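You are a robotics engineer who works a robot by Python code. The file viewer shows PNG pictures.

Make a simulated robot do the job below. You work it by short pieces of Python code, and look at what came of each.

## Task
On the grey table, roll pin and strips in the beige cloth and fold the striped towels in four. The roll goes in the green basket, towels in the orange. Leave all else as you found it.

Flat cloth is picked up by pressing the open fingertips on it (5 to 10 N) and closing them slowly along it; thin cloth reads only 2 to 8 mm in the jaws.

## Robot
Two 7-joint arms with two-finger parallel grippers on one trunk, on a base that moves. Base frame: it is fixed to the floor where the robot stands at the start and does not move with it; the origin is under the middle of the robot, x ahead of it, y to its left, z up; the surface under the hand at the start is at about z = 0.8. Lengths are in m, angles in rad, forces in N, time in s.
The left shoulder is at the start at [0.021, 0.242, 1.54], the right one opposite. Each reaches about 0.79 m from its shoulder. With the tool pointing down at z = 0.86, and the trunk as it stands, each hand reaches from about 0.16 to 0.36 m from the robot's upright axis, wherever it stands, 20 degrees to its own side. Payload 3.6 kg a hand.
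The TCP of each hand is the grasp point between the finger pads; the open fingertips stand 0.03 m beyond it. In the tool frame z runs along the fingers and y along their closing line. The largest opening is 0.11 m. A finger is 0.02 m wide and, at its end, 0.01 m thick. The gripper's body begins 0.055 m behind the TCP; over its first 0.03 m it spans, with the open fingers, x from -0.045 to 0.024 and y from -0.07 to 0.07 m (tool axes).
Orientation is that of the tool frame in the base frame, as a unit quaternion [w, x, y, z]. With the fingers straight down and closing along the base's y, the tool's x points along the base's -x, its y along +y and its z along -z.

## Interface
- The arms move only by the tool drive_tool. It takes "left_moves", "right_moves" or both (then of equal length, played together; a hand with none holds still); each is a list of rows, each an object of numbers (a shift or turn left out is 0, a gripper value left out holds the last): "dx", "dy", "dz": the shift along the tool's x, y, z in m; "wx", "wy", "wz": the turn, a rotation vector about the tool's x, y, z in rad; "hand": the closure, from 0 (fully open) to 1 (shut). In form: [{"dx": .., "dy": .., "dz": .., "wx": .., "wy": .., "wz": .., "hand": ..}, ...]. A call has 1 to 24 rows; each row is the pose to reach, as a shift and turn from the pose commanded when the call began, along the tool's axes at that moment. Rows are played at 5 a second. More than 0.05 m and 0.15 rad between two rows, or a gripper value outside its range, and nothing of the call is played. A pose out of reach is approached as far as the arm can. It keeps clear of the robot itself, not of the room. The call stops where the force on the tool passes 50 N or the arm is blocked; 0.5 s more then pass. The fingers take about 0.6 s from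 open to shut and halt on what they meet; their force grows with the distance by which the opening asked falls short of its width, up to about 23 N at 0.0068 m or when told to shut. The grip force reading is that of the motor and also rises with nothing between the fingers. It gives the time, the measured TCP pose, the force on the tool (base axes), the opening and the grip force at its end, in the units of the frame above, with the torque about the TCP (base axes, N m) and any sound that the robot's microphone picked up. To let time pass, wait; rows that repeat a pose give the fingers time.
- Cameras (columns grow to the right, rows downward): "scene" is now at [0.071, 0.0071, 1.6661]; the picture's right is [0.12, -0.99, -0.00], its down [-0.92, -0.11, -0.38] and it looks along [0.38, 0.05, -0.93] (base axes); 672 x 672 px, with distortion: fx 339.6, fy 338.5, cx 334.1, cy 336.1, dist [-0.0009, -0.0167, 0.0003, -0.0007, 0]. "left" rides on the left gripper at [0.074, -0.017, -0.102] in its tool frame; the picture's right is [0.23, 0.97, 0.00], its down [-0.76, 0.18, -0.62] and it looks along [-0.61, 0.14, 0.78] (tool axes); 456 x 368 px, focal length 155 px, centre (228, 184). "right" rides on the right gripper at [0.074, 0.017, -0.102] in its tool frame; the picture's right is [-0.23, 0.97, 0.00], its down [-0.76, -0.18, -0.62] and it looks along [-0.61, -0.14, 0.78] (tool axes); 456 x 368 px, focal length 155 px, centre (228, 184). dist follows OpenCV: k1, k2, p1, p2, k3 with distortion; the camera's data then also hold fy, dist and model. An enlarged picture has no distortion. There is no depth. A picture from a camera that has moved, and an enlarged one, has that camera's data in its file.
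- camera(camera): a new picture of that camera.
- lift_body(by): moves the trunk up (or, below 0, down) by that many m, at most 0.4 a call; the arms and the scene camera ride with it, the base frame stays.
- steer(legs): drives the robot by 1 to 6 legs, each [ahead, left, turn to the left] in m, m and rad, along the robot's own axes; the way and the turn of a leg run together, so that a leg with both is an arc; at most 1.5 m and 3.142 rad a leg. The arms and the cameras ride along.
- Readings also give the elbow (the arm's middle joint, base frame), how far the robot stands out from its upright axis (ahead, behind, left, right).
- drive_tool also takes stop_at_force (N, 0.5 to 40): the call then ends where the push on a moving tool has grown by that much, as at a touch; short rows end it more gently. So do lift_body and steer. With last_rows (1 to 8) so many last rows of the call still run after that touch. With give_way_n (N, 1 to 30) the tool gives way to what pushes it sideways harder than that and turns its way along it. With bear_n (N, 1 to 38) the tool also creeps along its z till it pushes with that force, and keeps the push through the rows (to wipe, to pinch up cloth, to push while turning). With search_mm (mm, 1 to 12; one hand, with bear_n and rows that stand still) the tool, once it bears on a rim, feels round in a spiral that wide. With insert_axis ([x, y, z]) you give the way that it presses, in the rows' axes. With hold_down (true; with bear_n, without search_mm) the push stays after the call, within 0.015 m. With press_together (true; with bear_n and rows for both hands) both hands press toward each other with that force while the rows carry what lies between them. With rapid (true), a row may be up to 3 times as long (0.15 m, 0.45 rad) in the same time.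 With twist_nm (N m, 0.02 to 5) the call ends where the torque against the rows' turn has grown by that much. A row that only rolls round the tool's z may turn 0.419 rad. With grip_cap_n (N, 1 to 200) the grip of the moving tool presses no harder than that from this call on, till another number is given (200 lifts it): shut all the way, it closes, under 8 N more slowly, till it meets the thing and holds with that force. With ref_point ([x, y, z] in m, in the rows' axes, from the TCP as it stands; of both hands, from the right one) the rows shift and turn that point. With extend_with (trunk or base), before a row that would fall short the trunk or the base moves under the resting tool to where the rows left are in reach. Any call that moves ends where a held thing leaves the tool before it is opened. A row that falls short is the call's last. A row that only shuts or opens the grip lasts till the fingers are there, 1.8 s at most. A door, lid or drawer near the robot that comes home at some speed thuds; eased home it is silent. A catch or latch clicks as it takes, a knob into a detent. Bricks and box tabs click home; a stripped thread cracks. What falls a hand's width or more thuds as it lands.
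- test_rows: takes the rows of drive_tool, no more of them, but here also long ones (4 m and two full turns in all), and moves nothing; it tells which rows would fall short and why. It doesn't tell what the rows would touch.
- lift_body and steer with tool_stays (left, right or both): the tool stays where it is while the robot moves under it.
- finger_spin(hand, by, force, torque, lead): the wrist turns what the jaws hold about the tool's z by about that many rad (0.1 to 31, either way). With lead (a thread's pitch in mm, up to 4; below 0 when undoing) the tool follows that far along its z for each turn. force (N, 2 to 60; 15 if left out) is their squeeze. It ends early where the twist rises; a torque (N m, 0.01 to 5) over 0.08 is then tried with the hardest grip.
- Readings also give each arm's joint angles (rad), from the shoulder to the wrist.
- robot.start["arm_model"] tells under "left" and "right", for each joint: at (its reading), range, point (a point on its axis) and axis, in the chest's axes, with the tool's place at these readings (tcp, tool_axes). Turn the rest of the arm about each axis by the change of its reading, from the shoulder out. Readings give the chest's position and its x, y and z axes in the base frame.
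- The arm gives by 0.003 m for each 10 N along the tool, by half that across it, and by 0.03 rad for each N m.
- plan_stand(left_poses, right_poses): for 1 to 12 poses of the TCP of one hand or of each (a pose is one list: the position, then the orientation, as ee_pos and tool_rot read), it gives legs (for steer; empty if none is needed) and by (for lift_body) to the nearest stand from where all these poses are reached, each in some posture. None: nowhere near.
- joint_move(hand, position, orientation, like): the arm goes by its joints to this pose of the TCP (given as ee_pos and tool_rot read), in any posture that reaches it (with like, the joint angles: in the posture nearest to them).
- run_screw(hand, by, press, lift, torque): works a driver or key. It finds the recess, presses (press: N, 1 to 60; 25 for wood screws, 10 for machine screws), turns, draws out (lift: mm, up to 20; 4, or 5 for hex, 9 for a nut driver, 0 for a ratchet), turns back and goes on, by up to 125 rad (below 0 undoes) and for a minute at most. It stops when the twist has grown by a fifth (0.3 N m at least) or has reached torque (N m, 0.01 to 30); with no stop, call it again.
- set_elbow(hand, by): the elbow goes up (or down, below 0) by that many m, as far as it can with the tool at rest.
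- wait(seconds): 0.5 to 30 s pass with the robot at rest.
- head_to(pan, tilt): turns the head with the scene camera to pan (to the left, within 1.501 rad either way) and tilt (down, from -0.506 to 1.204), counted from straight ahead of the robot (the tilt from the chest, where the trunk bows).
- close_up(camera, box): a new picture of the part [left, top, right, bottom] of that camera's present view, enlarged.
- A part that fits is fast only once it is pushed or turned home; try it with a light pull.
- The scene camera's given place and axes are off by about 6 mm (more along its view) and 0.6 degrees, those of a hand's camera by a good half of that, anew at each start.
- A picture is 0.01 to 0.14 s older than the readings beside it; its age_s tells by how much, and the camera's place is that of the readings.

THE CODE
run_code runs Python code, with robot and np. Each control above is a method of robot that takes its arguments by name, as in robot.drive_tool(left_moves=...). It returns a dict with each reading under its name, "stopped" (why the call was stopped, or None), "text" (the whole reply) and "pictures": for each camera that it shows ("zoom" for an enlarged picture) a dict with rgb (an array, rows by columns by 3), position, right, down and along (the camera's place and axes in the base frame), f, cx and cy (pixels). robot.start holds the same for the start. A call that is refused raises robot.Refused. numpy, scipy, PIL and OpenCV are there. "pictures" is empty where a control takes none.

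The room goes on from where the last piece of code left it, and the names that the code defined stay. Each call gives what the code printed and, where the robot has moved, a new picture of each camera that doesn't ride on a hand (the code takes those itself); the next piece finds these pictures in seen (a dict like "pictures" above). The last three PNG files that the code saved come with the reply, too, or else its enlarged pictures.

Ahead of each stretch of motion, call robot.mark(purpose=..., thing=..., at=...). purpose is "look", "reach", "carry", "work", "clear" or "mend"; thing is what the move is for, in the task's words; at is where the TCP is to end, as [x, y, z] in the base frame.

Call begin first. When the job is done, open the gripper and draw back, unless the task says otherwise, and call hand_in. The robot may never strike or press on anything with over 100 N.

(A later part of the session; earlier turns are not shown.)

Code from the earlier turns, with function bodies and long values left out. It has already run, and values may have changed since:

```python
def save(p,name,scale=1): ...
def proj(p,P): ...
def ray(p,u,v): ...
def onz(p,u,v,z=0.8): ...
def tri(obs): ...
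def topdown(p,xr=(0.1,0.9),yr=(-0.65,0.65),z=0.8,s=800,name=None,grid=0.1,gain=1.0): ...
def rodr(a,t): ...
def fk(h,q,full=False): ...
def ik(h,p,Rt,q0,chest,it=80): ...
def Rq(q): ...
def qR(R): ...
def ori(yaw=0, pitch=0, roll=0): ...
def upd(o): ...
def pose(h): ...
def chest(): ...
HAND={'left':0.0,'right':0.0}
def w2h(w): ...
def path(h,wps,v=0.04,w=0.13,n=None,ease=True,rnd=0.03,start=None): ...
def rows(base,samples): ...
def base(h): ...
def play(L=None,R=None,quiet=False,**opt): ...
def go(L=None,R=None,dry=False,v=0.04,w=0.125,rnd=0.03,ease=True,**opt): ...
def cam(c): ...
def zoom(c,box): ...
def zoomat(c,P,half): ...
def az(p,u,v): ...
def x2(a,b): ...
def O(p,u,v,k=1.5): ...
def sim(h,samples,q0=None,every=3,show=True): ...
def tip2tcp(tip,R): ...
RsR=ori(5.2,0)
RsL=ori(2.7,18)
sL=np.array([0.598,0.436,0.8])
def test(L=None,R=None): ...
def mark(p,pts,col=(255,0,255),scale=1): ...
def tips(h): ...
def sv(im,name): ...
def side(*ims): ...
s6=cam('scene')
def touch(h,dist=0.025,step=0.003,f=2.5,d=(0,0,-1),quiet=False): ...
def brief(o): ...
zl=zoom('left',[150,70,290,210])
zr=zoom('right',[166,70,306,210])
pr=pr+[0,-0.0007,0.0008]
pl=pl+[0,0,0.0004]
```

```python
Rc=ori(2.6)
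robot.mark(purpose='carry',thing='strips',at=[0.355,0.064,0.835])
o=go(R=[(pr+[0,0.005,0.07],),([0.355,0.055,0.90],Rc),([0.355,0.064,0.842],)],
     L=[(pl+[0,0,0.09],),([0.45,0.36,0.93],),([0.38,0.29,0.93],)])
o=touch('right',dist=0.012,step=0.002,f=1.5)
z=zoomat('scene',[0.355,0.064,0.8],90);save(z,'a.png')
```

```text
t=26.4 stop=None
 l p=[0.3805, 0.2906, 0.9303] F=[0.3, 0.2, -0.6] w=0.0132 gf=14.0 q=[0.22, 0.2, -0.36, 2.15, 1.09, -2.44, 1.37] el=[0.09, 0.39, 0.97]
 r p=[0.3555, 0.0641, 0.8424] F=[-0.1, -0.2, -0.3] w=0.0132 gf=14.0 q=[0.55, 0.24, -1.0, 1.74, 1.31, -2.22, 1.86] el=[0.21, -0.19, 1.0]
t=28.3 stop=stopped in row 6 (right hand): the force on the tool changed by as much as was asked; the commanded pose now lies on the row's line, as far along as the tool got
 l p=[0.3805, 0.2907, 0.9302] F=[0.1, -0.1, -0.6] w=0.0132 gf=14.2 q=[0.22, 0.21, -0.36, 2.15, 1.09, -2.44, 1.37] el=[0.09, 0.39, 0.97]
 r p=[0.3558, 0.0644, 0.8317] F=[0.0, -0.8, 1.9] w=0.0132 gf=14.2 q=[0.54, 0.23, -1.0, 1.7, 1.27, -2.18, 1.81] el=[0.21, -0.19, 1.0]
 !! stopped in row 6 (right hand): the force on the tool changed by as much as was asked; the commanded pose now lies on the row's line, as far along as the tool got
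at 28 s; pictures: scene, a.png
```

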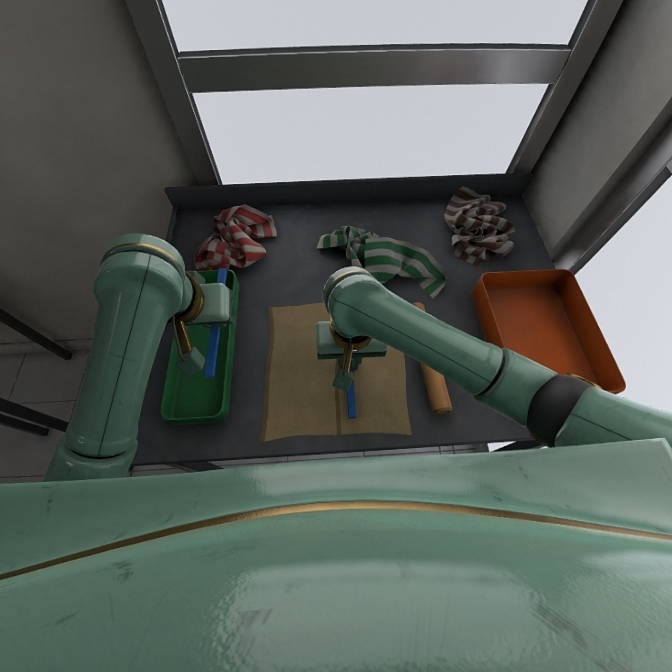

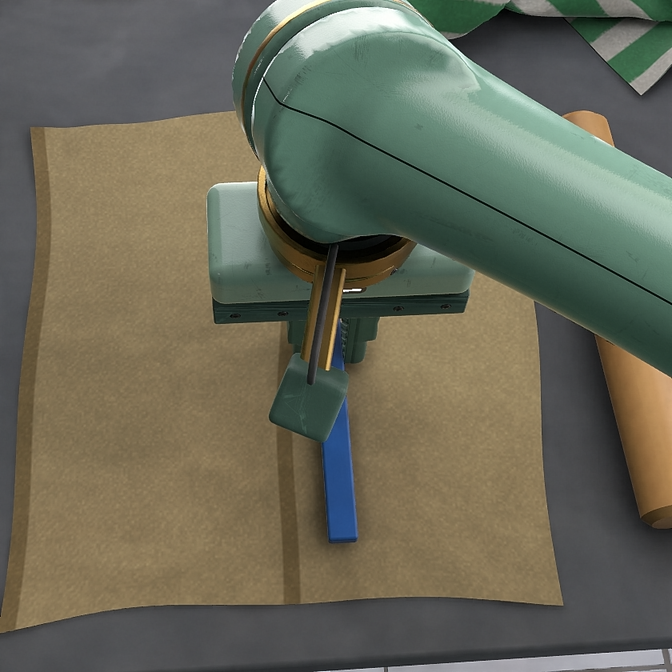

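```python
pr,_=pose('right')
robot.mark(purpose='clear',thing='strip',at=(pr+[0,0,0.05]).tolist())
Rp=ori(6.9)
a=[(pr+[0,0,0.0015],Rc,w2h(0.016)),(pr+[0,0,0.002],Rc,w2h(0.022)),(pr+[0,0,0.003],Rc,w2h(0.024))]
a+=path('right',[(pr+[0,0,0.05],),([0.365,-0.118,0.91],Rp,w2h(0.06))],start=a[-1])
pl,_=pose('left')
tl=tip2tcp([0.355,0.064,0.83],RsL)
b=[(pl,RsL,1.0)]*5+path('left',[(tl+[0,0.03,0.04],),(tl,)])
robot.mark(purpose='carry',thing='strip',at=tl.tolist())
o=play(L=b,R=a)
z=zoomat('scene',[0.355,0.064,0.8],90);zl=zoom('left',[110,0,330,220]);zr=cam('right')
sv(side(z['rgb'],mark(zl,tips('left'),scale=1.4)),'a.png');save(zr,'b.png',2)
```

```text
t=31.3 stop=None
 l p=[0.3472, 0.0643, 0.8594] F=[0.4, -0.1, -0.4] w=0.0132 gf=14.1 q=[0.3, -0.1, -0.94, 1.71, 0.6, -2.11, 1.62] el=[0.11, 0.29, 0.97]
 r p=[0.3645, -0.1186, 0.9097] F=[-0.3, -0.3, 0.1] w=0.0594 gf=0.1 q=[0.46, 0.74, -0.69, 2.1, 1.66, -2.3, 1.67] el=[0.18, -0.34, 1.05]
at 31 s; pictures: scene, a.png, b.png
```

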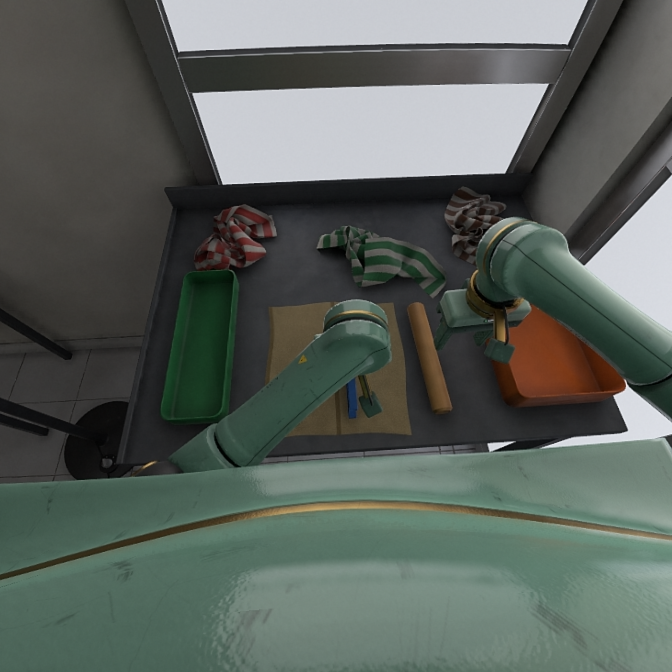

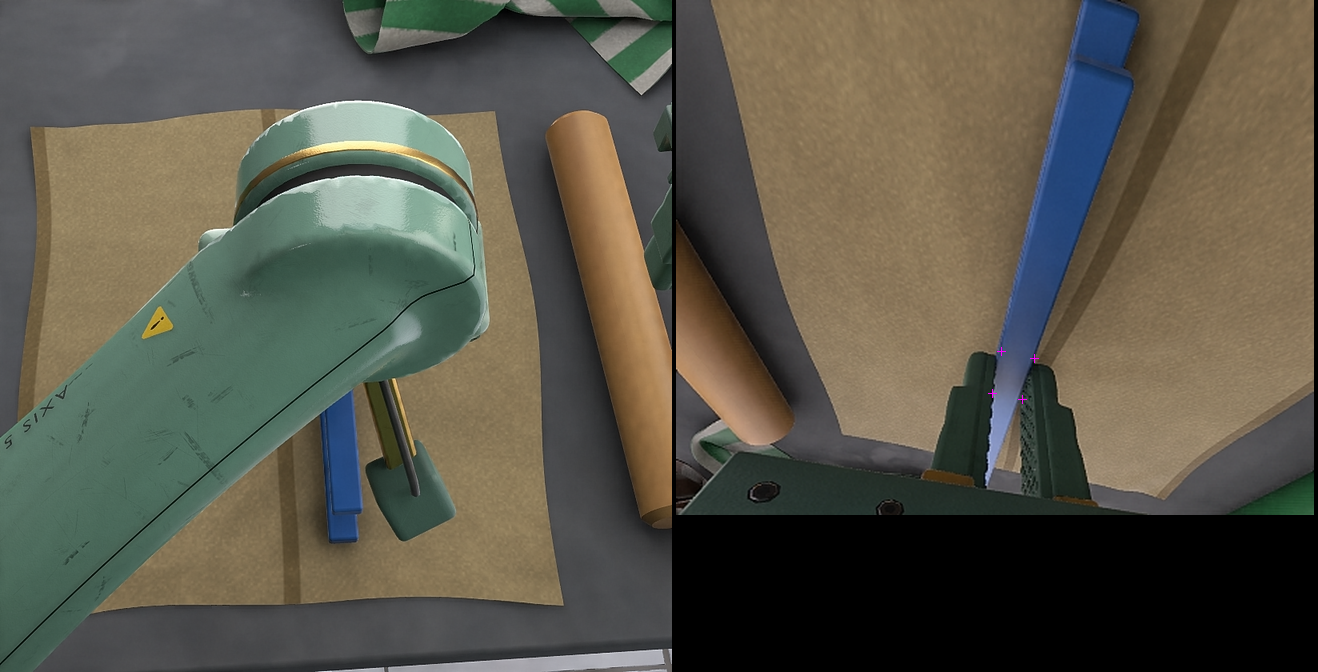

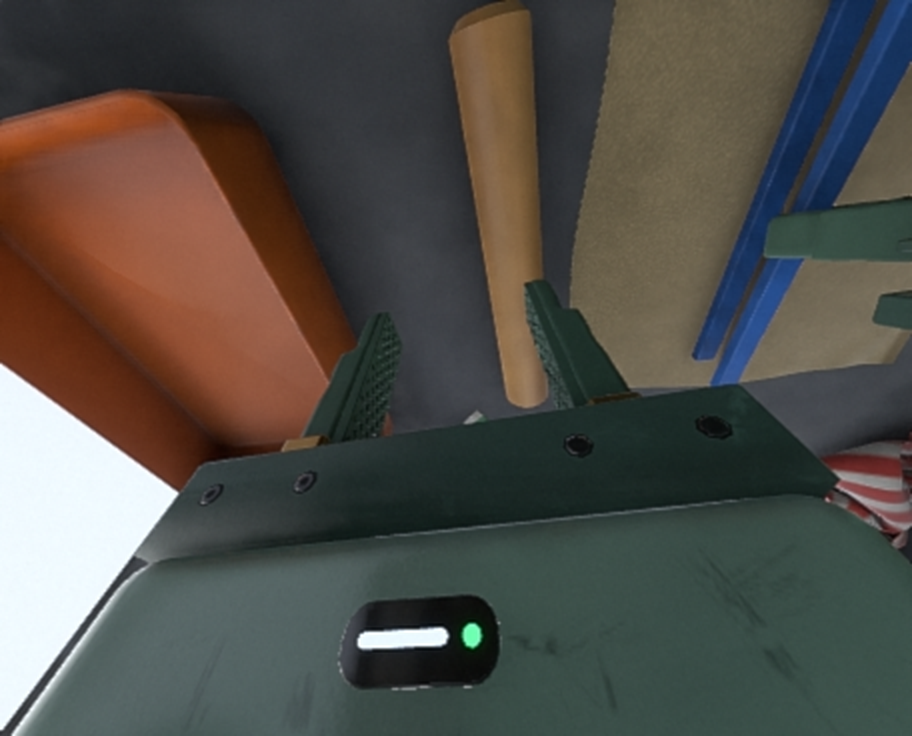

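```python
k=1.4
A,e=tri([(z,343,541),(zl,(1112-676)/k,3/k)]);print('lower near end',A,e,onz(z,343,541,.8075),onz(zl,(1112-676)/k,3/k,.8075))
B,e=tri([(z,346,513),(zl,(1101-676)/k,66/k)]);print('upper near end',B,e,onz(z,346,513,.837),onz(zl,(1101-676)/k,66/k,.837))
print([onz(zr,u/2,v/2,.8075) for u,v in[(708,358),(852,0)]],[onz(zr,u/2,v/2,.837) for u,v in[(728,383),(910,0)]])
print('pin',[onz(zr,u/2,v/2,.818) for u,v in[(449,40),(532,15),(504,390),(548,385)]])
```

```text
lower near end [0.2591 0.0616 0.7677] [0.0015448850345687964, 0.0015448850345688475] [0.2484 0.0626 0.8075] [0.2567 0.0585 0.8075]
upper near end [0.2668 0.0612 0.7948] [0.0020525791480262533, 0.0020525791480263183] [0.2539 0.0626 0.837 ] [0.2616 0.057  0.837 ]
[array([0.4629, 0.078 , 0.8075]), array([0.2675, 0.0638, 0.8075])] [array([0.4638, 0.0748, 0.837 ]), array([0.2729, 0.0598, 0.837 ])]
pin [array([ 0.2616, -0.1104,  0.818 ]), array([ 0.2582, -0.0751,  0.818 ]), array([ 0.4707, -0.0897,  0.818 ]), array([ 0.469 , -0.0531,  0.818 ])]
at 31 s; pictures: none, as the robot has not moved
```

```python
pl,_=pose('left')
robot.mark(purpose='carry',thing='strip',at=[0.342,0.066,0.838])
o=go(L=[(pl+[-0.005,0.0017,-0.013],)],v=0.01,quiet=True)
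o=touch('left',dist=0.014,step=0.002,f=1.5)
zl=zoom('left',[110,0,330,220]);zr=zoom('right',[280,0,456,220]);z=zoomat('scene',[0.3,0.064,0.8],50)
sv(side(z['rgb'],mark(zl,tips('left'),scale=1.4)),'a.png');save(zr,'b.png',2)
```

```text
t=33.8 stop=stopped in row 6 (left hand): the force on the tool changed by as much as was asked; the commanded pose now lies on the row's line, as far along as the tool got
 l p=[0.3441, 0.0658, 0.8395] F=[0.2, -0.3, 1.4] w=0.0132 gf=14.4 q=[0.3, -0.07, -0.97, 1.67, 0.56, -2.02, 1.61] el=[0.11, 0.29, 0.97]
 r p=[0.3645, -0.1186, 0.9098] F=[-0.2, -0.1, 0.1] w=0.0594 gf=0.0 q=[0.46, 0.74, -0.69, 2.1, 1.66, -2.3, 1.67] el=[0.18, -0.34, 1.05]
 !! stopped in row 6 (left hand): the force on the tool changed by as much as was asked; the commanded pose now lies on the row's line, as far along as the tool got
at 34 s; pictures: scene, a.png, b.png
```

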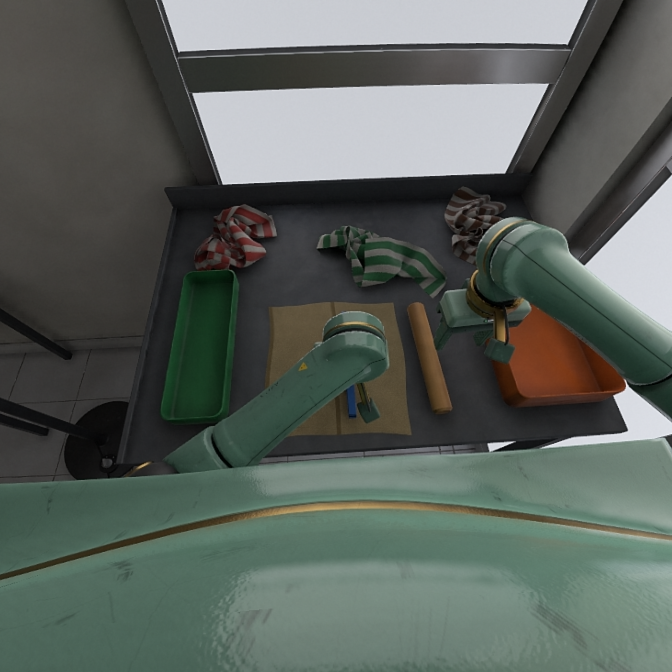

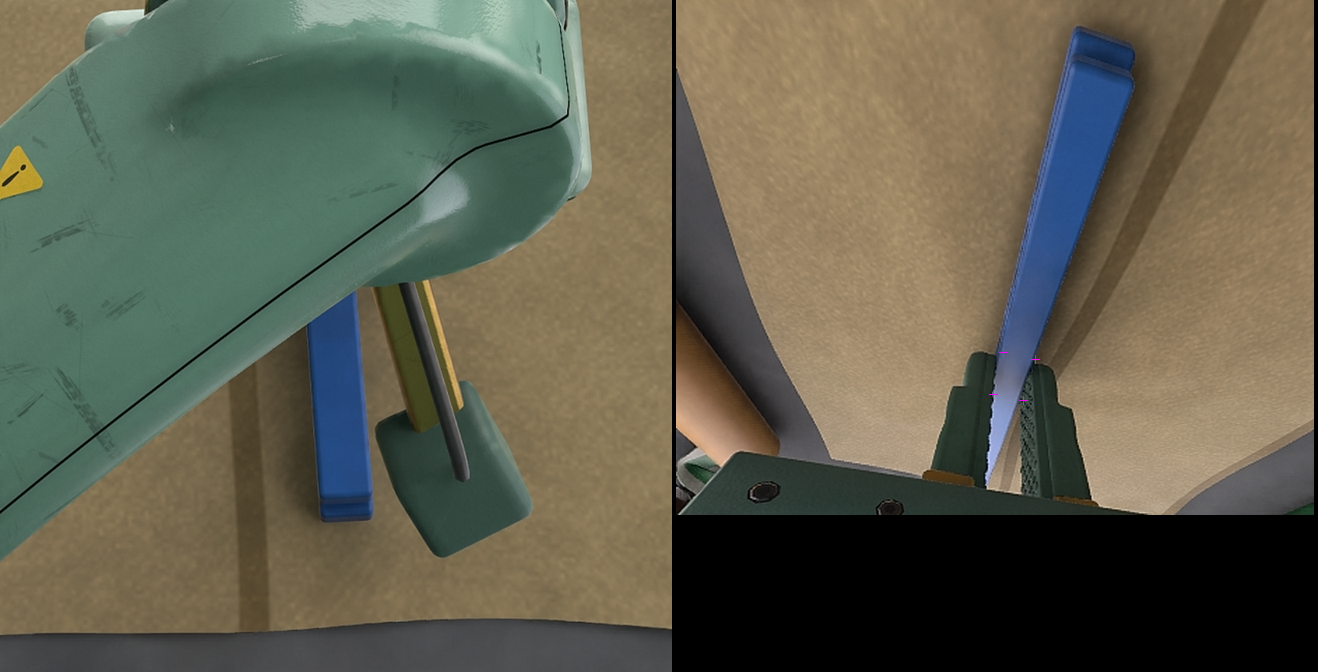

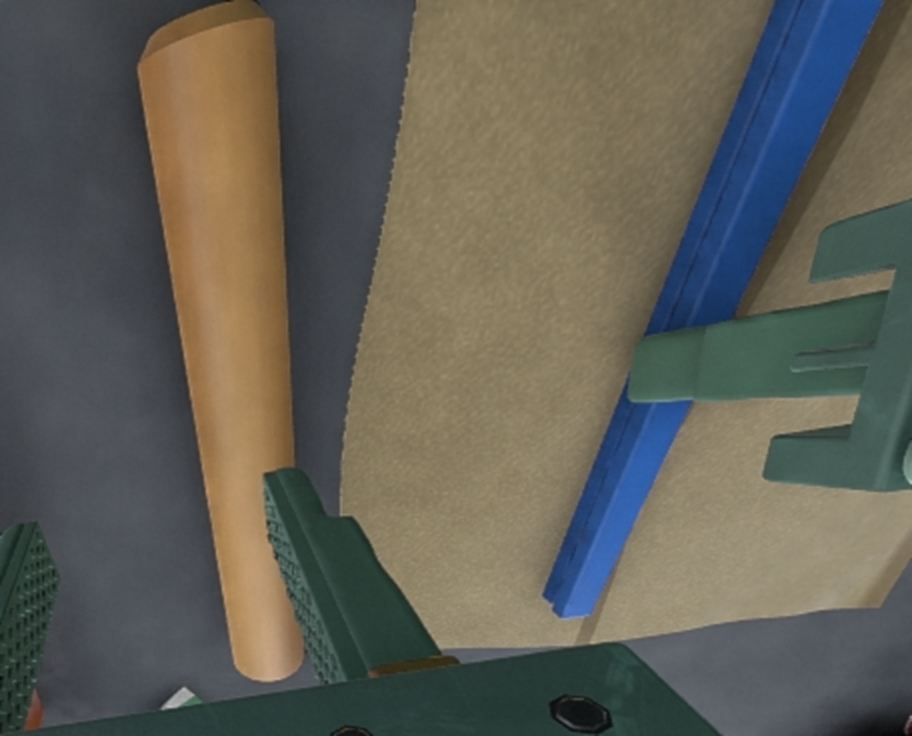

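```python
pl,_=pose('left')
robot.mark(purpose='clear',thing='strip',at=[0.30,0.29,0.92])
b=[(pl+[0,0,0.0003],RsL,w2h(0.017)),(pl+[0,0,0.0005],RsL,w2h(0.024)),(pl+[0,0,0.002],RsL,w2h(0.028))]
b+=path('left',[(pl+[-0.003,0,0.05],),([0.32,0.29,0.92],ori(2.6,0),w2h(0.03))],start=b[-1])
pr,Rr=base('right')
pp=np.array([0.365,-0.082,0.8445])
a=[(pr,Rr,HAND['right'])]*6+path('right',[(pp+[0,0,0.045],),(pp,)],v=0.02)
robot.mark(purpose='reach',thing='pin',at=pp.tolist())
o=play(L=b,R=a)
o=play(R=[(pp,Rp,w2h(0.045)),(pp,Rp,w2h(0.036)),(pp,Rp,w2h(0.026)),(pp,Rp,w2h(0.026))],grip_cap_n=18)
zr=zoom('right',[120,0,350,220]);save(zr,'a.png',1.5)
```

```text
t=37.4 stop=None
 l p=[0.3184, 0.2905, 0.9195] F=[-0.2, -0.1, -0.3] w=0.0313 gf=0.0 q=[0.73, 0.75, -1.07, 2.17, 1.67, -2.14, 1.91] el=[0.17, 0.54, 1.08]
 r p=[0.3646, -0.0819, 0.8444] F=[-0.3, -0.3, -0.2] w=0.0594 gf=0.1 q=[0.38, 0.57, -0.74, 1.94, 1.36, -2.15, 1.51] el=[0.17, -0.29, 1.01]
t=39.5 stop=None
 l p=[0.3184, 0.2904, 0.9195] F=[0.1, 0.1, -0.3] w=0.0313 gf=0.1 q=[0.73, 0.75, -1.08, 2.17, 1.67, -2.15, 1.92] el=[0.17, 0.54, 1.08]
 r p=[0.3648, -0.0831, 0.8445] F=[-0.2, -0.2, 0.0] w=0.0332 gf=17.9 q=[0.38, 0.58, -0.74, 1.93, 1.37, -2.15, 1.51] el=[0.17, -0.29, 1.01]
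at 40 s; pictures: scene, a.png
```

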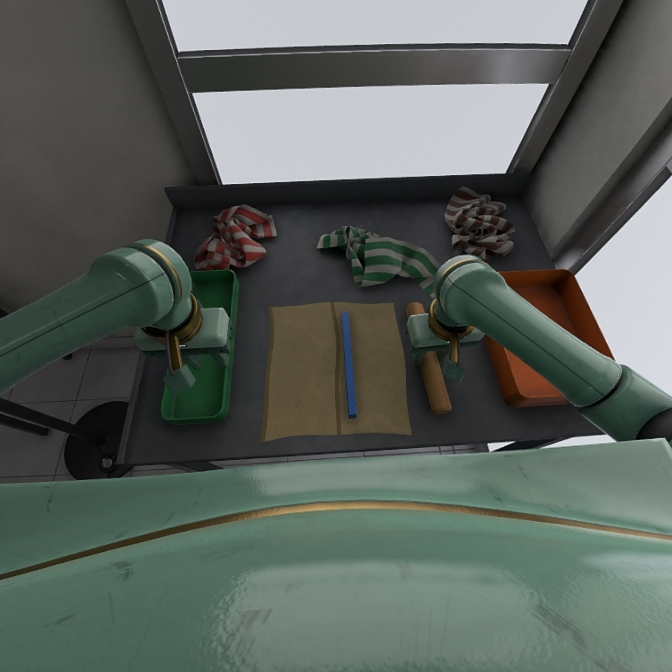

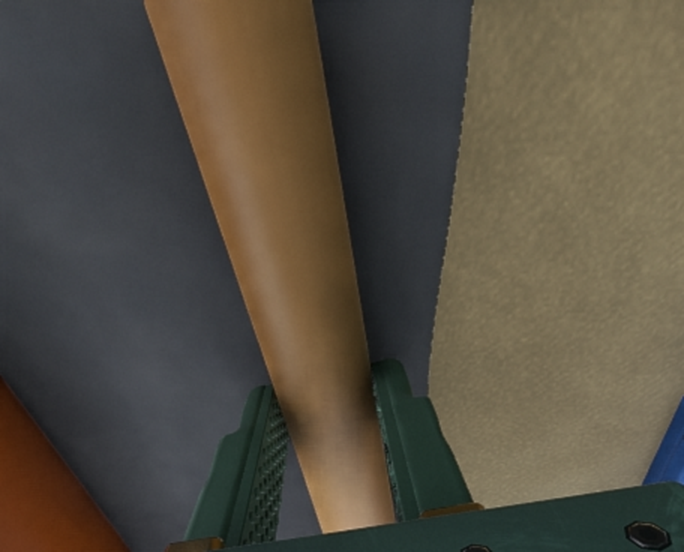

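```python
z=zoomat('scene',[0.355,0.064,0.8],70)
im=z['rgb'].astype(int);m=(im[...,2]>im[...,0]+40)&(im[...,2]>im[...,1]+20)
vv,uu=np.nonzero(m);P=np.array([onz(z,u,v,0.813) for u,v in zip(uu[::10],vv[::10])])
c=P.mean(0);k_=np.polyfit(P[:,0],P[:,1],1);print(c,np.degrees(np.arctan(k_[0])),P[:,0].min(),P[:,0].max())
yaw=float(np.degrees(np.arctan(k_[0])))
Rp2=ori(yaw)
robot.mark(purpose='carry',thing='pin',at=[0.3545,0.089,0.845])
o=go(R=[(pp+[0,0,0.05],),([0.3545,0.089,0.895],Rp2),([0.3545,0.0895,0.853],)],v=0.03)
o=touch('right',dist=0.014,step=0.002,f=2)
zr=zoom('right',[120,0,350,220]);save(zr,'a.png',1.5)
```

```text
[0.3456 0.0681 0.813 ] 3.4083735716248706 0.24732726520851622 0.45988311994845976
t=42.1 stop=None
 l p=[0.3184, 0.2905, 0.9195] F=[0.1, 0.1, -0.1] w=0.0313 gf=0.2 q=[0.73, 0.75, -1.08, 2.17, 1.67, -2.15, 1.92] el=[0.17, 0.54, 1.08]
 r p=[0.3545, 0.0886, 0.8529] F=[-0.4, -0.4, -1.2] w=0.0332 gf=18.3 q=[0.58, 0.17, -1.02, 1.7, 1.34, -2.28, 1.91] el=[0.22, -0.16, 1.0]
t=43.7 stop=stopped in row 5 (right hand): the force on the tool changed by as much as was asked; the commanded pose now lies on the row's line, as far along as the tool got
 l p=[0.3183, 0.2904, 0.9195] F=[0.1, 0.1, 0.0] w=0.0313 gf=0.1 q=[0.73, 0.75, -1.08, 2.17, 1.67, -2.15, 1.92] el=[0.17, 0.54, 1.08]
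 r p=[0.355, 0.0889, 0.8462] F=[-0.1, -0.3, -1.2] w=0.0332 gf=18.5 q=[0.57, 0.17, -1.02, 1.68, 1.31, -2.25, 1.88] el=[0.22, -0.16, 1.0]
 !! stopped in row 5 (right hand): the force on the tool changed by as much as was asked; the commanded pose now lies on the row's line, as far along as the tool got
at 44 s; pictures: scene, a.png
```

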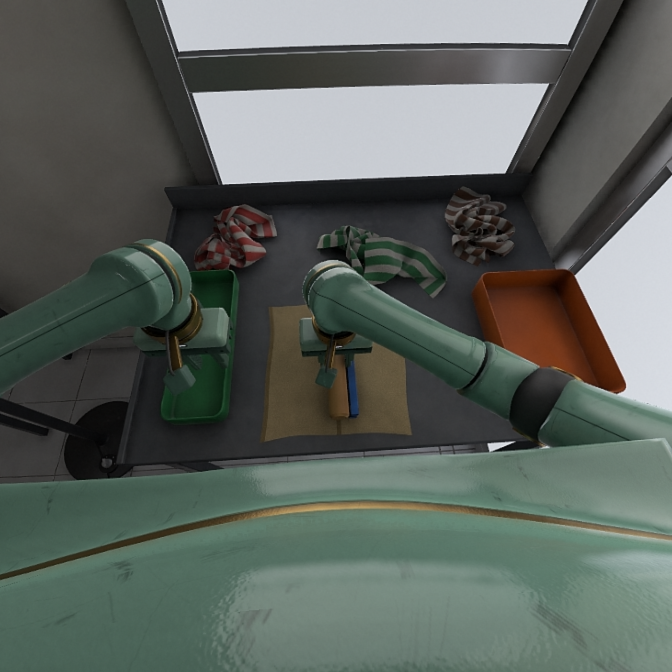

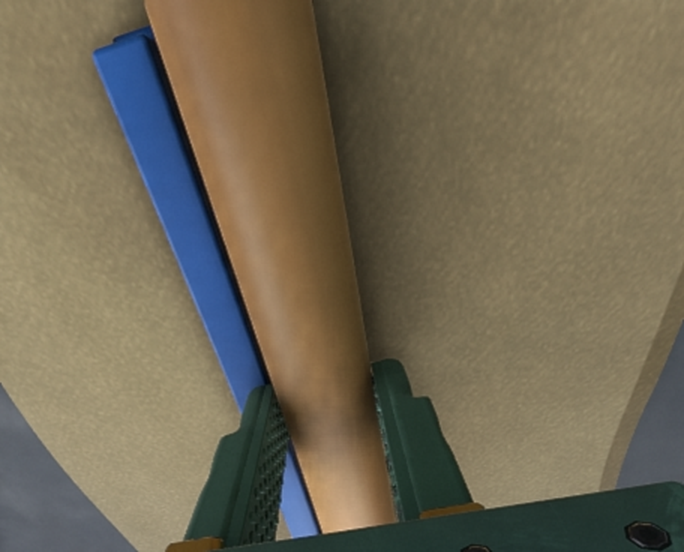

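```python
pr,_=pose('right');pr=pr-[0,0,0.0006]
robot.mark(purpose='clear',thing='pin',at=(pr+[0,0,0.04]).tolist())
a=[(pr,Rp2,w2h(0.037)),(pr,Rp2,w2h(0.043)),(pr+[0,0,0.003],Rp2,w2h(0.048))]
fR=np.array([0.452,-0.015,0.85]);fL=np.array([0.256,-0.021,0.85]);Rf=ori(3)
a+=path('right',[(pr+[0,0,0.045],),([0.44,0.0,0.885],Rf,w2h(0.032)),(fR,)],start=a[-1],v=0.03)
pl,Rl=base('left')
b=[(pl,Rl,HAND['left'])]*6+path('left',[([0.26,0.1,0.90],Rf),([0.256,0.0,0.885],Rf,w2h(0.032)),(fL,)],v=0.04)
test(b,a)
robot.mark(purpose='reach',thing='beige cloth',at=fR.tolist())
o=play(L=b,R=a)
zl=zoom('left',[130,50,300,200]);zr=zoom('right',[156,50,326,200])
sv(side(mark(zl,tips('left'),scale=1.4),mark(zr,tips('right'),scale=1.4)),'a.png')
```

```text
TEST: every row is in reach
t=47.4 stop=None
 l p=[0.2565, -0.0222, 0.8514] F=[0.1, 0.0, 0.1] w=0.0313 gf=0.0 q=[0.71, -0.17, -1.46, 1.5, 1.33, -2.12, 2.26] el=[0.21, 0.26, 1.02]
 r p=[0.4508, -0.0155, 0.8495] F=[-0.2, -0.4, -0.1] w=0.0319 gf=0.0 q=[0.64, 0.31, -0.79, 1.54, 1.35, -2.14, 1.5] el=[0.24, -0.21, 1.02]
at 47 s; pictures: scene, a.png
```

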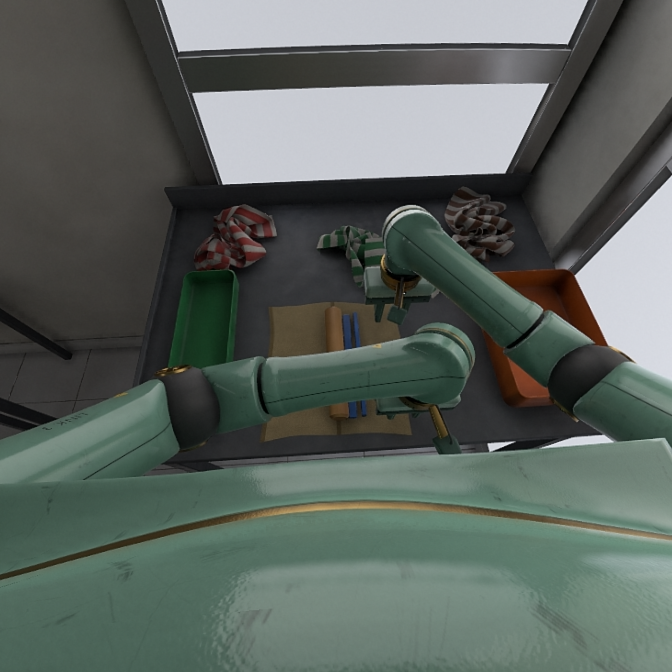

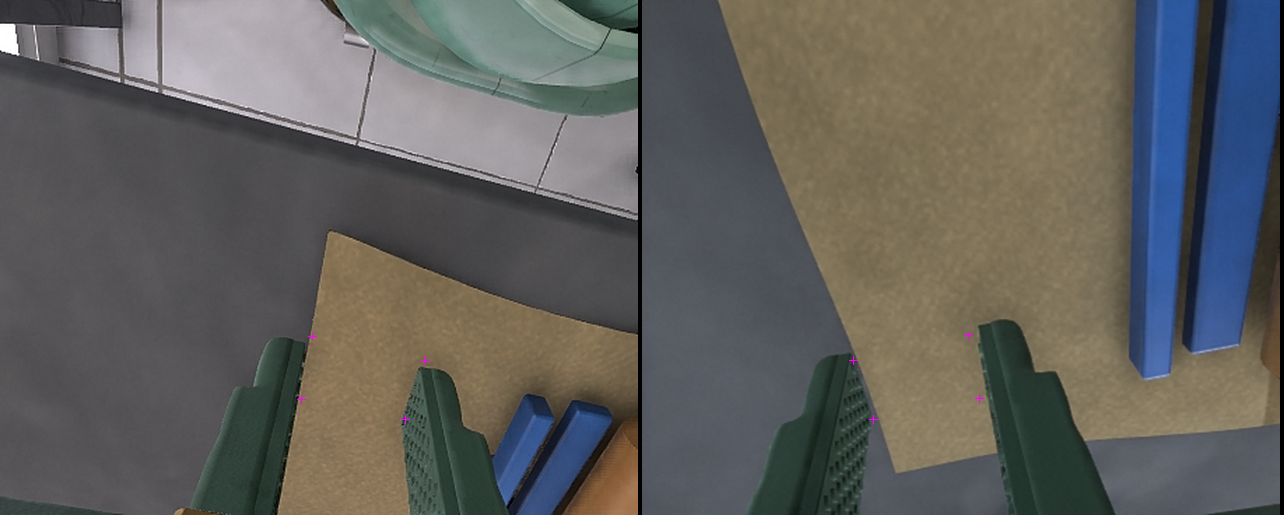

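```python
k=1.4
print('L edge',onz(zl,330/k,232/k,.803),onz(zl,305/k,380/k,.803),onz(zl,283/k,510/k,.803))
print('R edge',onz(zr,(896-642)/k,472/k,.802),onz(zr,(840-642)/k,320/k,.802),onz(zr,(720-642)/k,0,.802))
print('R strips',onz(zr,(1130-642)/k,358/k,.802),onz(zr,(1184-642)/k,343/k,.802),'L',onz(zl,520/k,410/k,.803))
z=zoomat('scene',[0.355,0.03,0.8],80);save(z,'a.png')
```

```text
L edge [ 0.2261 -0.0402  0.803 ] [ 0.2724 -0.0368  0.803 ] [ 0.3316 -0.0325  0.803 ]
R edge [ 0.4968 -0.0317  0.802 ] [ 0.4367 -0.0361  0.802 ] [ 0.3626 -0.0419  0.802 ]
R strips [0.4651 0.0493 0.802 ] [0.4629 0.0652 0.802 ] L [0.263  0.0344 0.803 ]
at 47 s; pictures: a.png
```

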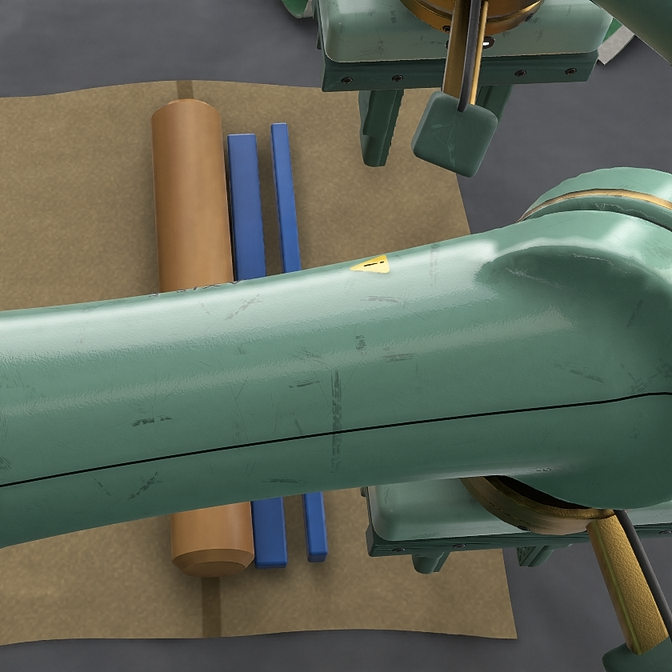

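```python
gL=np.array([0.256,-0.0145,0.8365]);gR=np.array([0.452,-0.014,0.8345])
robot.mark(purpose='reach',thing='beige cloth',at=gR.tolist())
o=go(L=[(gL,)],R=[(gR,)],v=0.012,quiet=True)
o=play(L=[(gL,Rf,None)]*4,R=[(gR,Rf,None)]*4,bear_n=6,grip_cap_n=200)
zl=zoom('left',[150,70,290,210]);zr=zoom('right',[166,70,306,210])
sv(side(mark(zl,tips('left'),scale=1.4),mark(zr,tips('right'),scale=1.4)),'a.png')
```

```text
t=49.2 stop=None
 l p=[0.2562, -0.0153, 0.83] F=[-0.4, 0.5, 3.5] w=0.0313 gf=0.0 q=[0.68, -0.15, -1.47, 1.47, 1.26, -2.04, 2.19] el=[0.2, 0.27, 1.02]
 r p=[0.4511, -0.0143, 0.8317] F=[0.5, -0.8, 5.3] w=0.0321 gf=0.2 q=[0.63, 0.3, -0.8, 1.48, 1.28, -2.06, 1.44] el=[0.24, -0.21, 1.02]
at 49 s; pictures: scene, a.png
```

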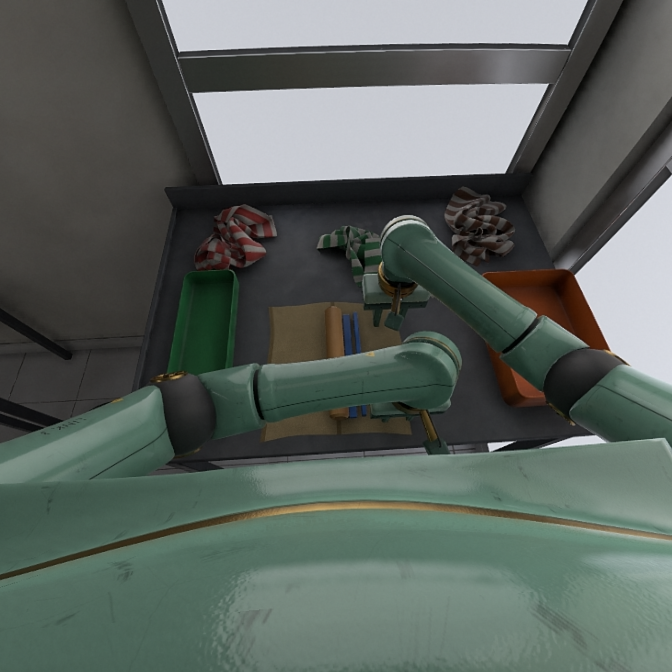

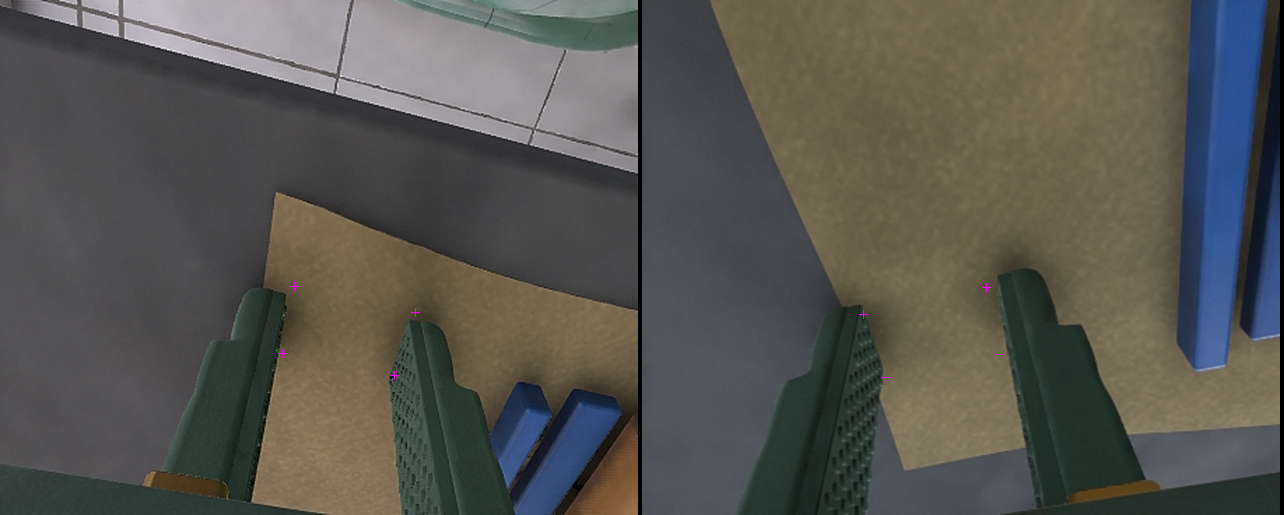

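```python
def pinch_rows(h,w0,shift=0.0,step=0.005,tail=3):
    # shift: fraction of half the closing travel, along tool y
    p,R=base(h);n=int(np.ceil(w0/step));out=[]
    for i in range(1,n+1):
        w=w0*(1-i/n);out.append((p+R[:,1]*shift*(w0-max(w,0.004))/2,R,w2h(w)))
    return out+[out[-1]]*tail
robot.mark(purpose='work',thing='beige cloth',at=[0.451,0.0,0.832])
o=play(L=pinch_rows('left',0.032,1),R=pinch_rows('right',0.032,1),bear_n=6)
zl=zoom('left',[150,70,290,210]);zr=zoom('right',[166,70,306,210])
sv(side(mark(zl,tips('left'),scale=1.4),mark(zr,tips('right'),scale=1.4)),'a.png')
```

```text
t=56.2 stop=None
 l p=[0.256, -0.0026, 0.8297] F=[-0.2, -0.2, 9.4] w=0.0078 gf=14.0 q=[0.68, -0.11, -1.47, 1.52, 1.27, -2.05, 2.2] el=[0.2, 0.28, 1.01]
 r p=[0.4503, -0.0004, 0.8316] F=[0.2, -1.1, 4.5] w=0.0024 gf=2.1 q=[0.64, 0.27, -0.82, 1.47, 1.26, -2.07, 1.46] el=[0.24, -0.2, 1.01]
at 56 s; pictures: scene, a.png
```

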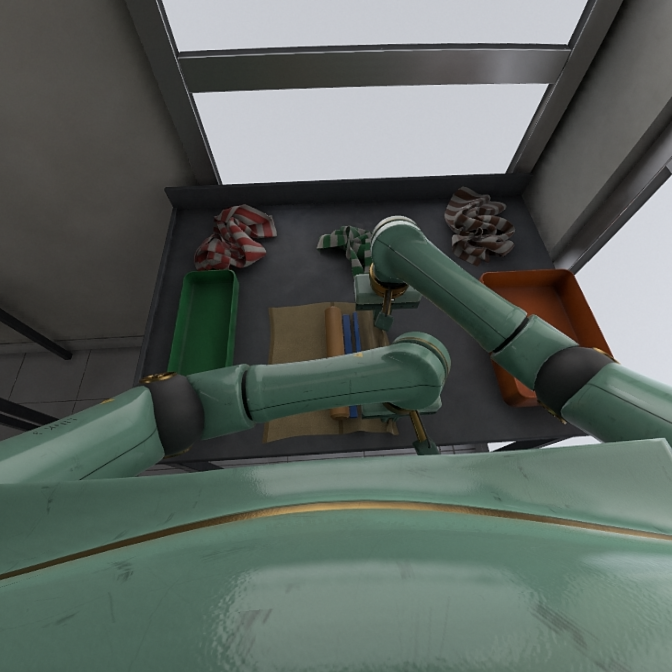

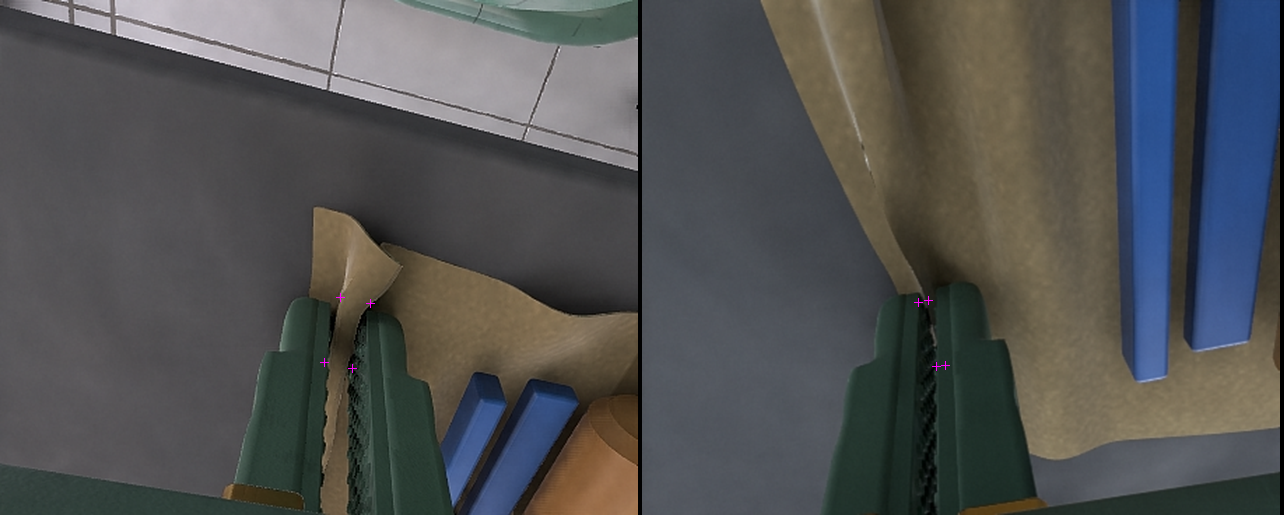

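```python
pl,_=pose('left');pr,_=pose('right')
def arc(p0,pts,x_drift=-0.052):
    return [(p0+np.array([x_drift*dy,dy,dz]),) for dy,dz in pts]
pts=[(0.006,0.015),(0.022,0.036),(0.05,0.048)]
robot.mark(purpose='work',thing='beige cloth',at=(pr+[0,0.05,0.048]).tolist())
FL0,FR0=pl.copy(),pr.copy()
o=go(L=arc(pl,pts),R=arc(pr,pts),v=0.012,rnd=0.01)
zl=zoom('left',[130,30,330,210]);zr=zoom('right',[146,30,346,210])
sv(side(mark(zl,tips('left'),scale=1.4),mark(zr,tips('right'),scale=1.4)),'a.png')
z=zoomat('scene',[0.355,0.06,0.8],80);save(z,'b.png')
```

```text
t=58.2 stop=None
 l p=[0.2535, 0.0494, 0.8749] F=[0.2, -0.5, -0.4] w=0.0078 gf=14.2 q=[0.74, 0.05, -1.44, 1.82, 1.48, -2.26, 2.39] el=[0.22, 0.34, 1.02]
 r p=[0.448, 0.0501, 0.8765] F=[0.0, -0.4, 0.1] w=0.0019 gf=23.2 q=[0.71, 0.17, -0.85, 1.49, 1.39, -2.26, 1.68] el=[0.26, -0.17, 1.03]
at 58 s; pictures: scene, a.png, b.png
```

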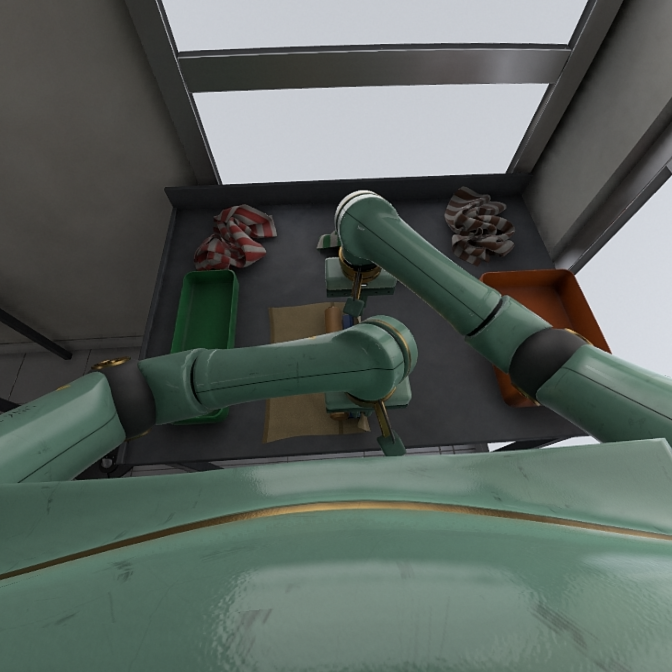

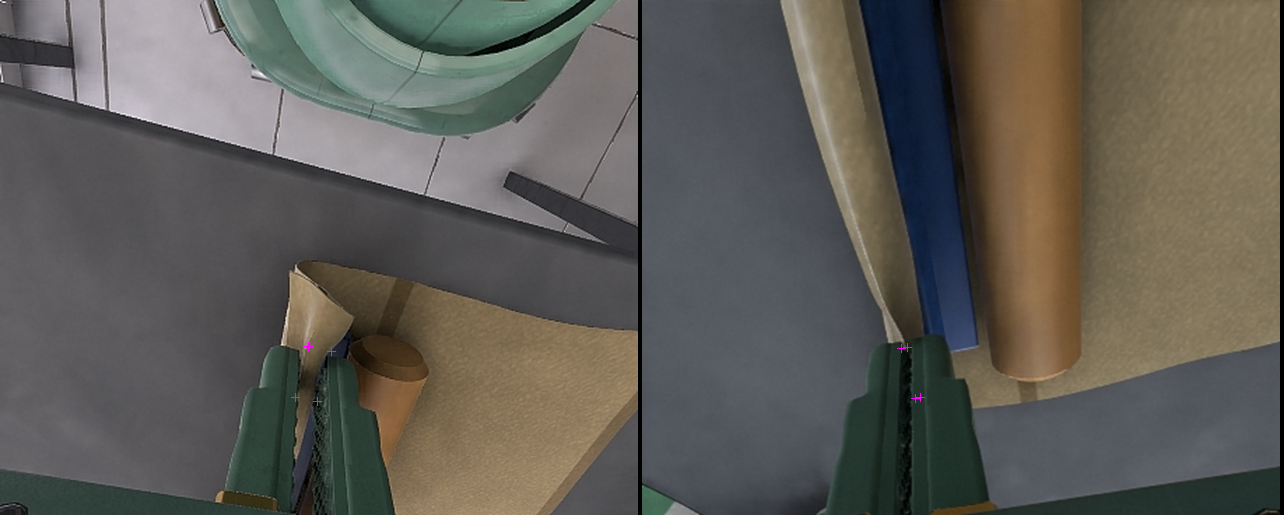

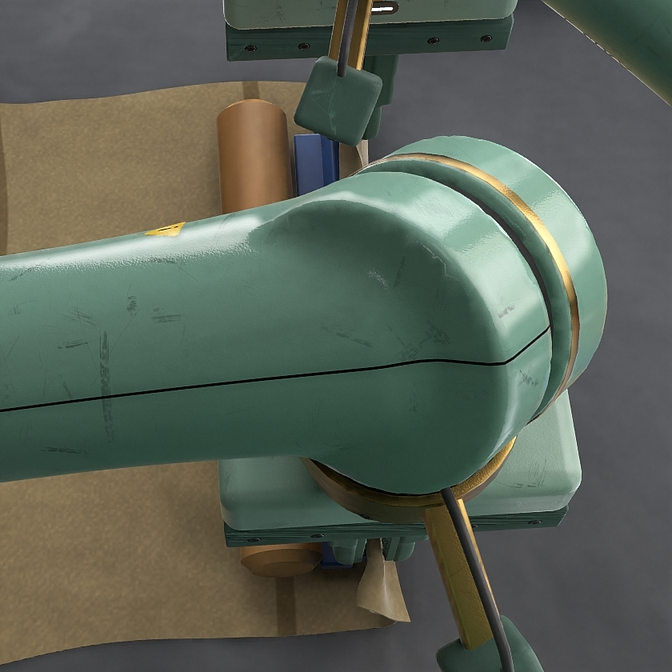

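```python
pts=[(0.08,0.048),(0.105,0.044)]
robot.mark(purpose='work',thing='beige cloth',at=(FR0+[0,0.105,0.044]).tolist())
o=go(L=arc(FL0+[0,0,0.001],pts),R=arc(FR0,pts),v=0.008,rnd=0.01,grip_cap_n=200)
def views(name='a.png',bl=[130,30,330,210],br=[146,30,346,210]):
    global zl,zr
    zl=zoom('left',bl);zr=zoom('right',br)
    sv(side(mark(zl,[],scale=1.4),mark(zr,[],scale=1.4)),name)
views(bl=[100,0,360,210],br=[110,0,370,210])
z=zoomat('scene',[0.355,0.08,0.8],80);save(z,'b.png')
```

```text
t=60.4 stop=None
 l p=[0.2504, 0.1039, 0.8717] F=[0.2, -0.5, -0.1] w=0.0078 gf=14.1 q=[0.72, 0.23, -1.42, 1.98, 1.48, -2.25, 2.36] el=[0.21, 0.39, 1.02]
 r p=[0.4452, 0.1045, 0.8732] F=[-0.5, -0.4, -0.1] w=0.0019 gf=23.0 q=[0.76, 0.03, -0.9, 1.35, 1.32, -2.21, 1.68] el=[0.26, -0.12, 1.03]
at 60 s; pictures: scene, a.png, b.png
```

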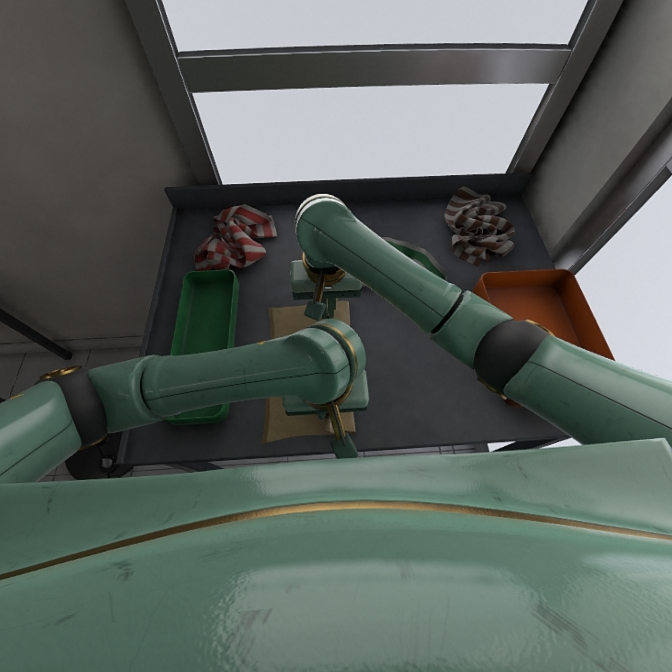

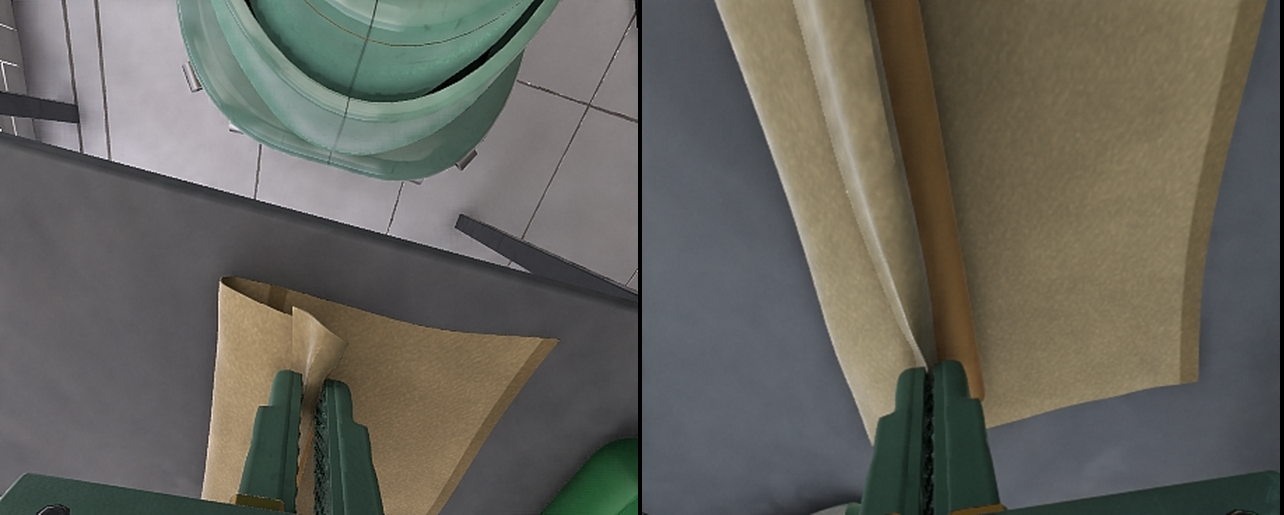

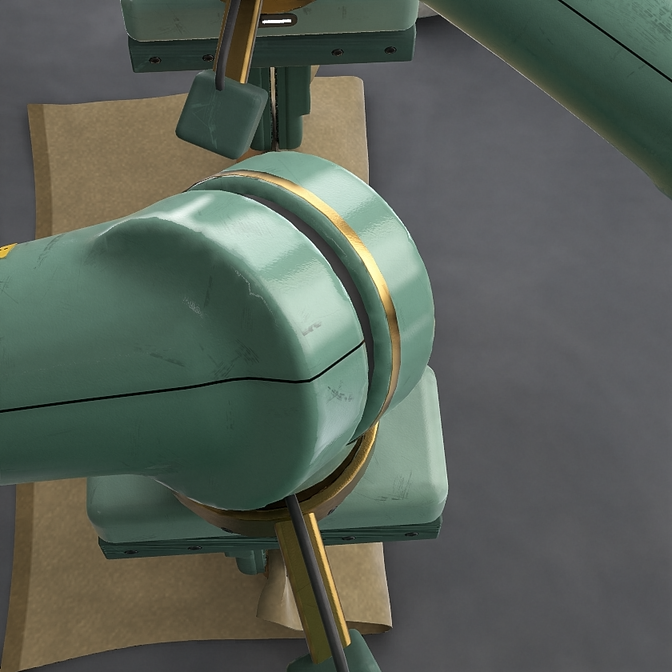

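```python
k=1.4
def R_(u,v,z): return onz(zr,(u-642)/k,v/k,z)
def L_(u,v,z): return onz(zl,u/k,v/k,z)
print('pin front',R_(918,0,.82),R_(983,395,.82))
print('bight',R_(716,0,.815),R_(872,440,.812),L_(220,280,.81),L_(203,495,.815))
print('tail',R_(1197,381,.802),R_(1260,0,.802),L_(557,340,.802))
print('hem',R_(795,0,.845),R_(850,200,.845),R_(868,0,.842),R_(905,200,.842))
```

```text
pin front [0.3391 0.12   0.82  ] [0.4632 0.1251 0.82  ]
bight [0.3278 0.065  0.815 ] [0.4847 0.0642 0.812 ] [0.2286 0.0578 0.81  ] [0.3494 0.0648 0.815 ]
tail [0.4854 0.2332 0.802 ] [0.3541 0.2208 0.802 ] [0.213  0.2103 0.802 ]
hem [0.3391 0.0925 0.845 ] [0.3776 0.0929 0.845 ] [0.3414 0.1085 0.842 ] [0.3806 0.1082 0.842 ]
at 60 s; pictures: none, as the robot has not moved
```

```python
robot.mark(purpose='work',thing='beige cloth',at=[0.442,0.161,0.853])
Lw=[([0.249,0.132,0.870],),([0.248,0.152,0.862],),([0.248,0.154,0.851],)]
Rw=[([0.444,0.137,0.872],),([0.442,0.159,0.864],),([0.442,0.161,0.853],)]
o=go(L=Lw,R=Rw,v=0.006,rnd=0.005,stop_at_force=8)
views(bl=[100,0,360,210],br=[110,0,370,210])
z=zoomat('scene',[0.355,0.11,0.8],80);save(z,'b.png')
```

```text
t=63.6 stop=None
 l p=[0.2471, 0.1562, 0.849] F=[0.4, 0.2, 0.4] w=0.0078 gf=14.1 q=[0.66, 0.4, -1.4, 2.05, 1.37, -2.13, 2.21] el=[0.18, 0.44, 1.02]
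 r p=[0.4419, 0.1608, 0.8506] F=[-0.4, -0.1, -0.1] w=0.0019 gf=22.8 q=[0.8, -0.13, -0.96, 1.1, 1.18, -2.02, 1.59] el=[0.27, -0.07, 1.05]
at 64 s; pictures: scene, a.png, b.png
```

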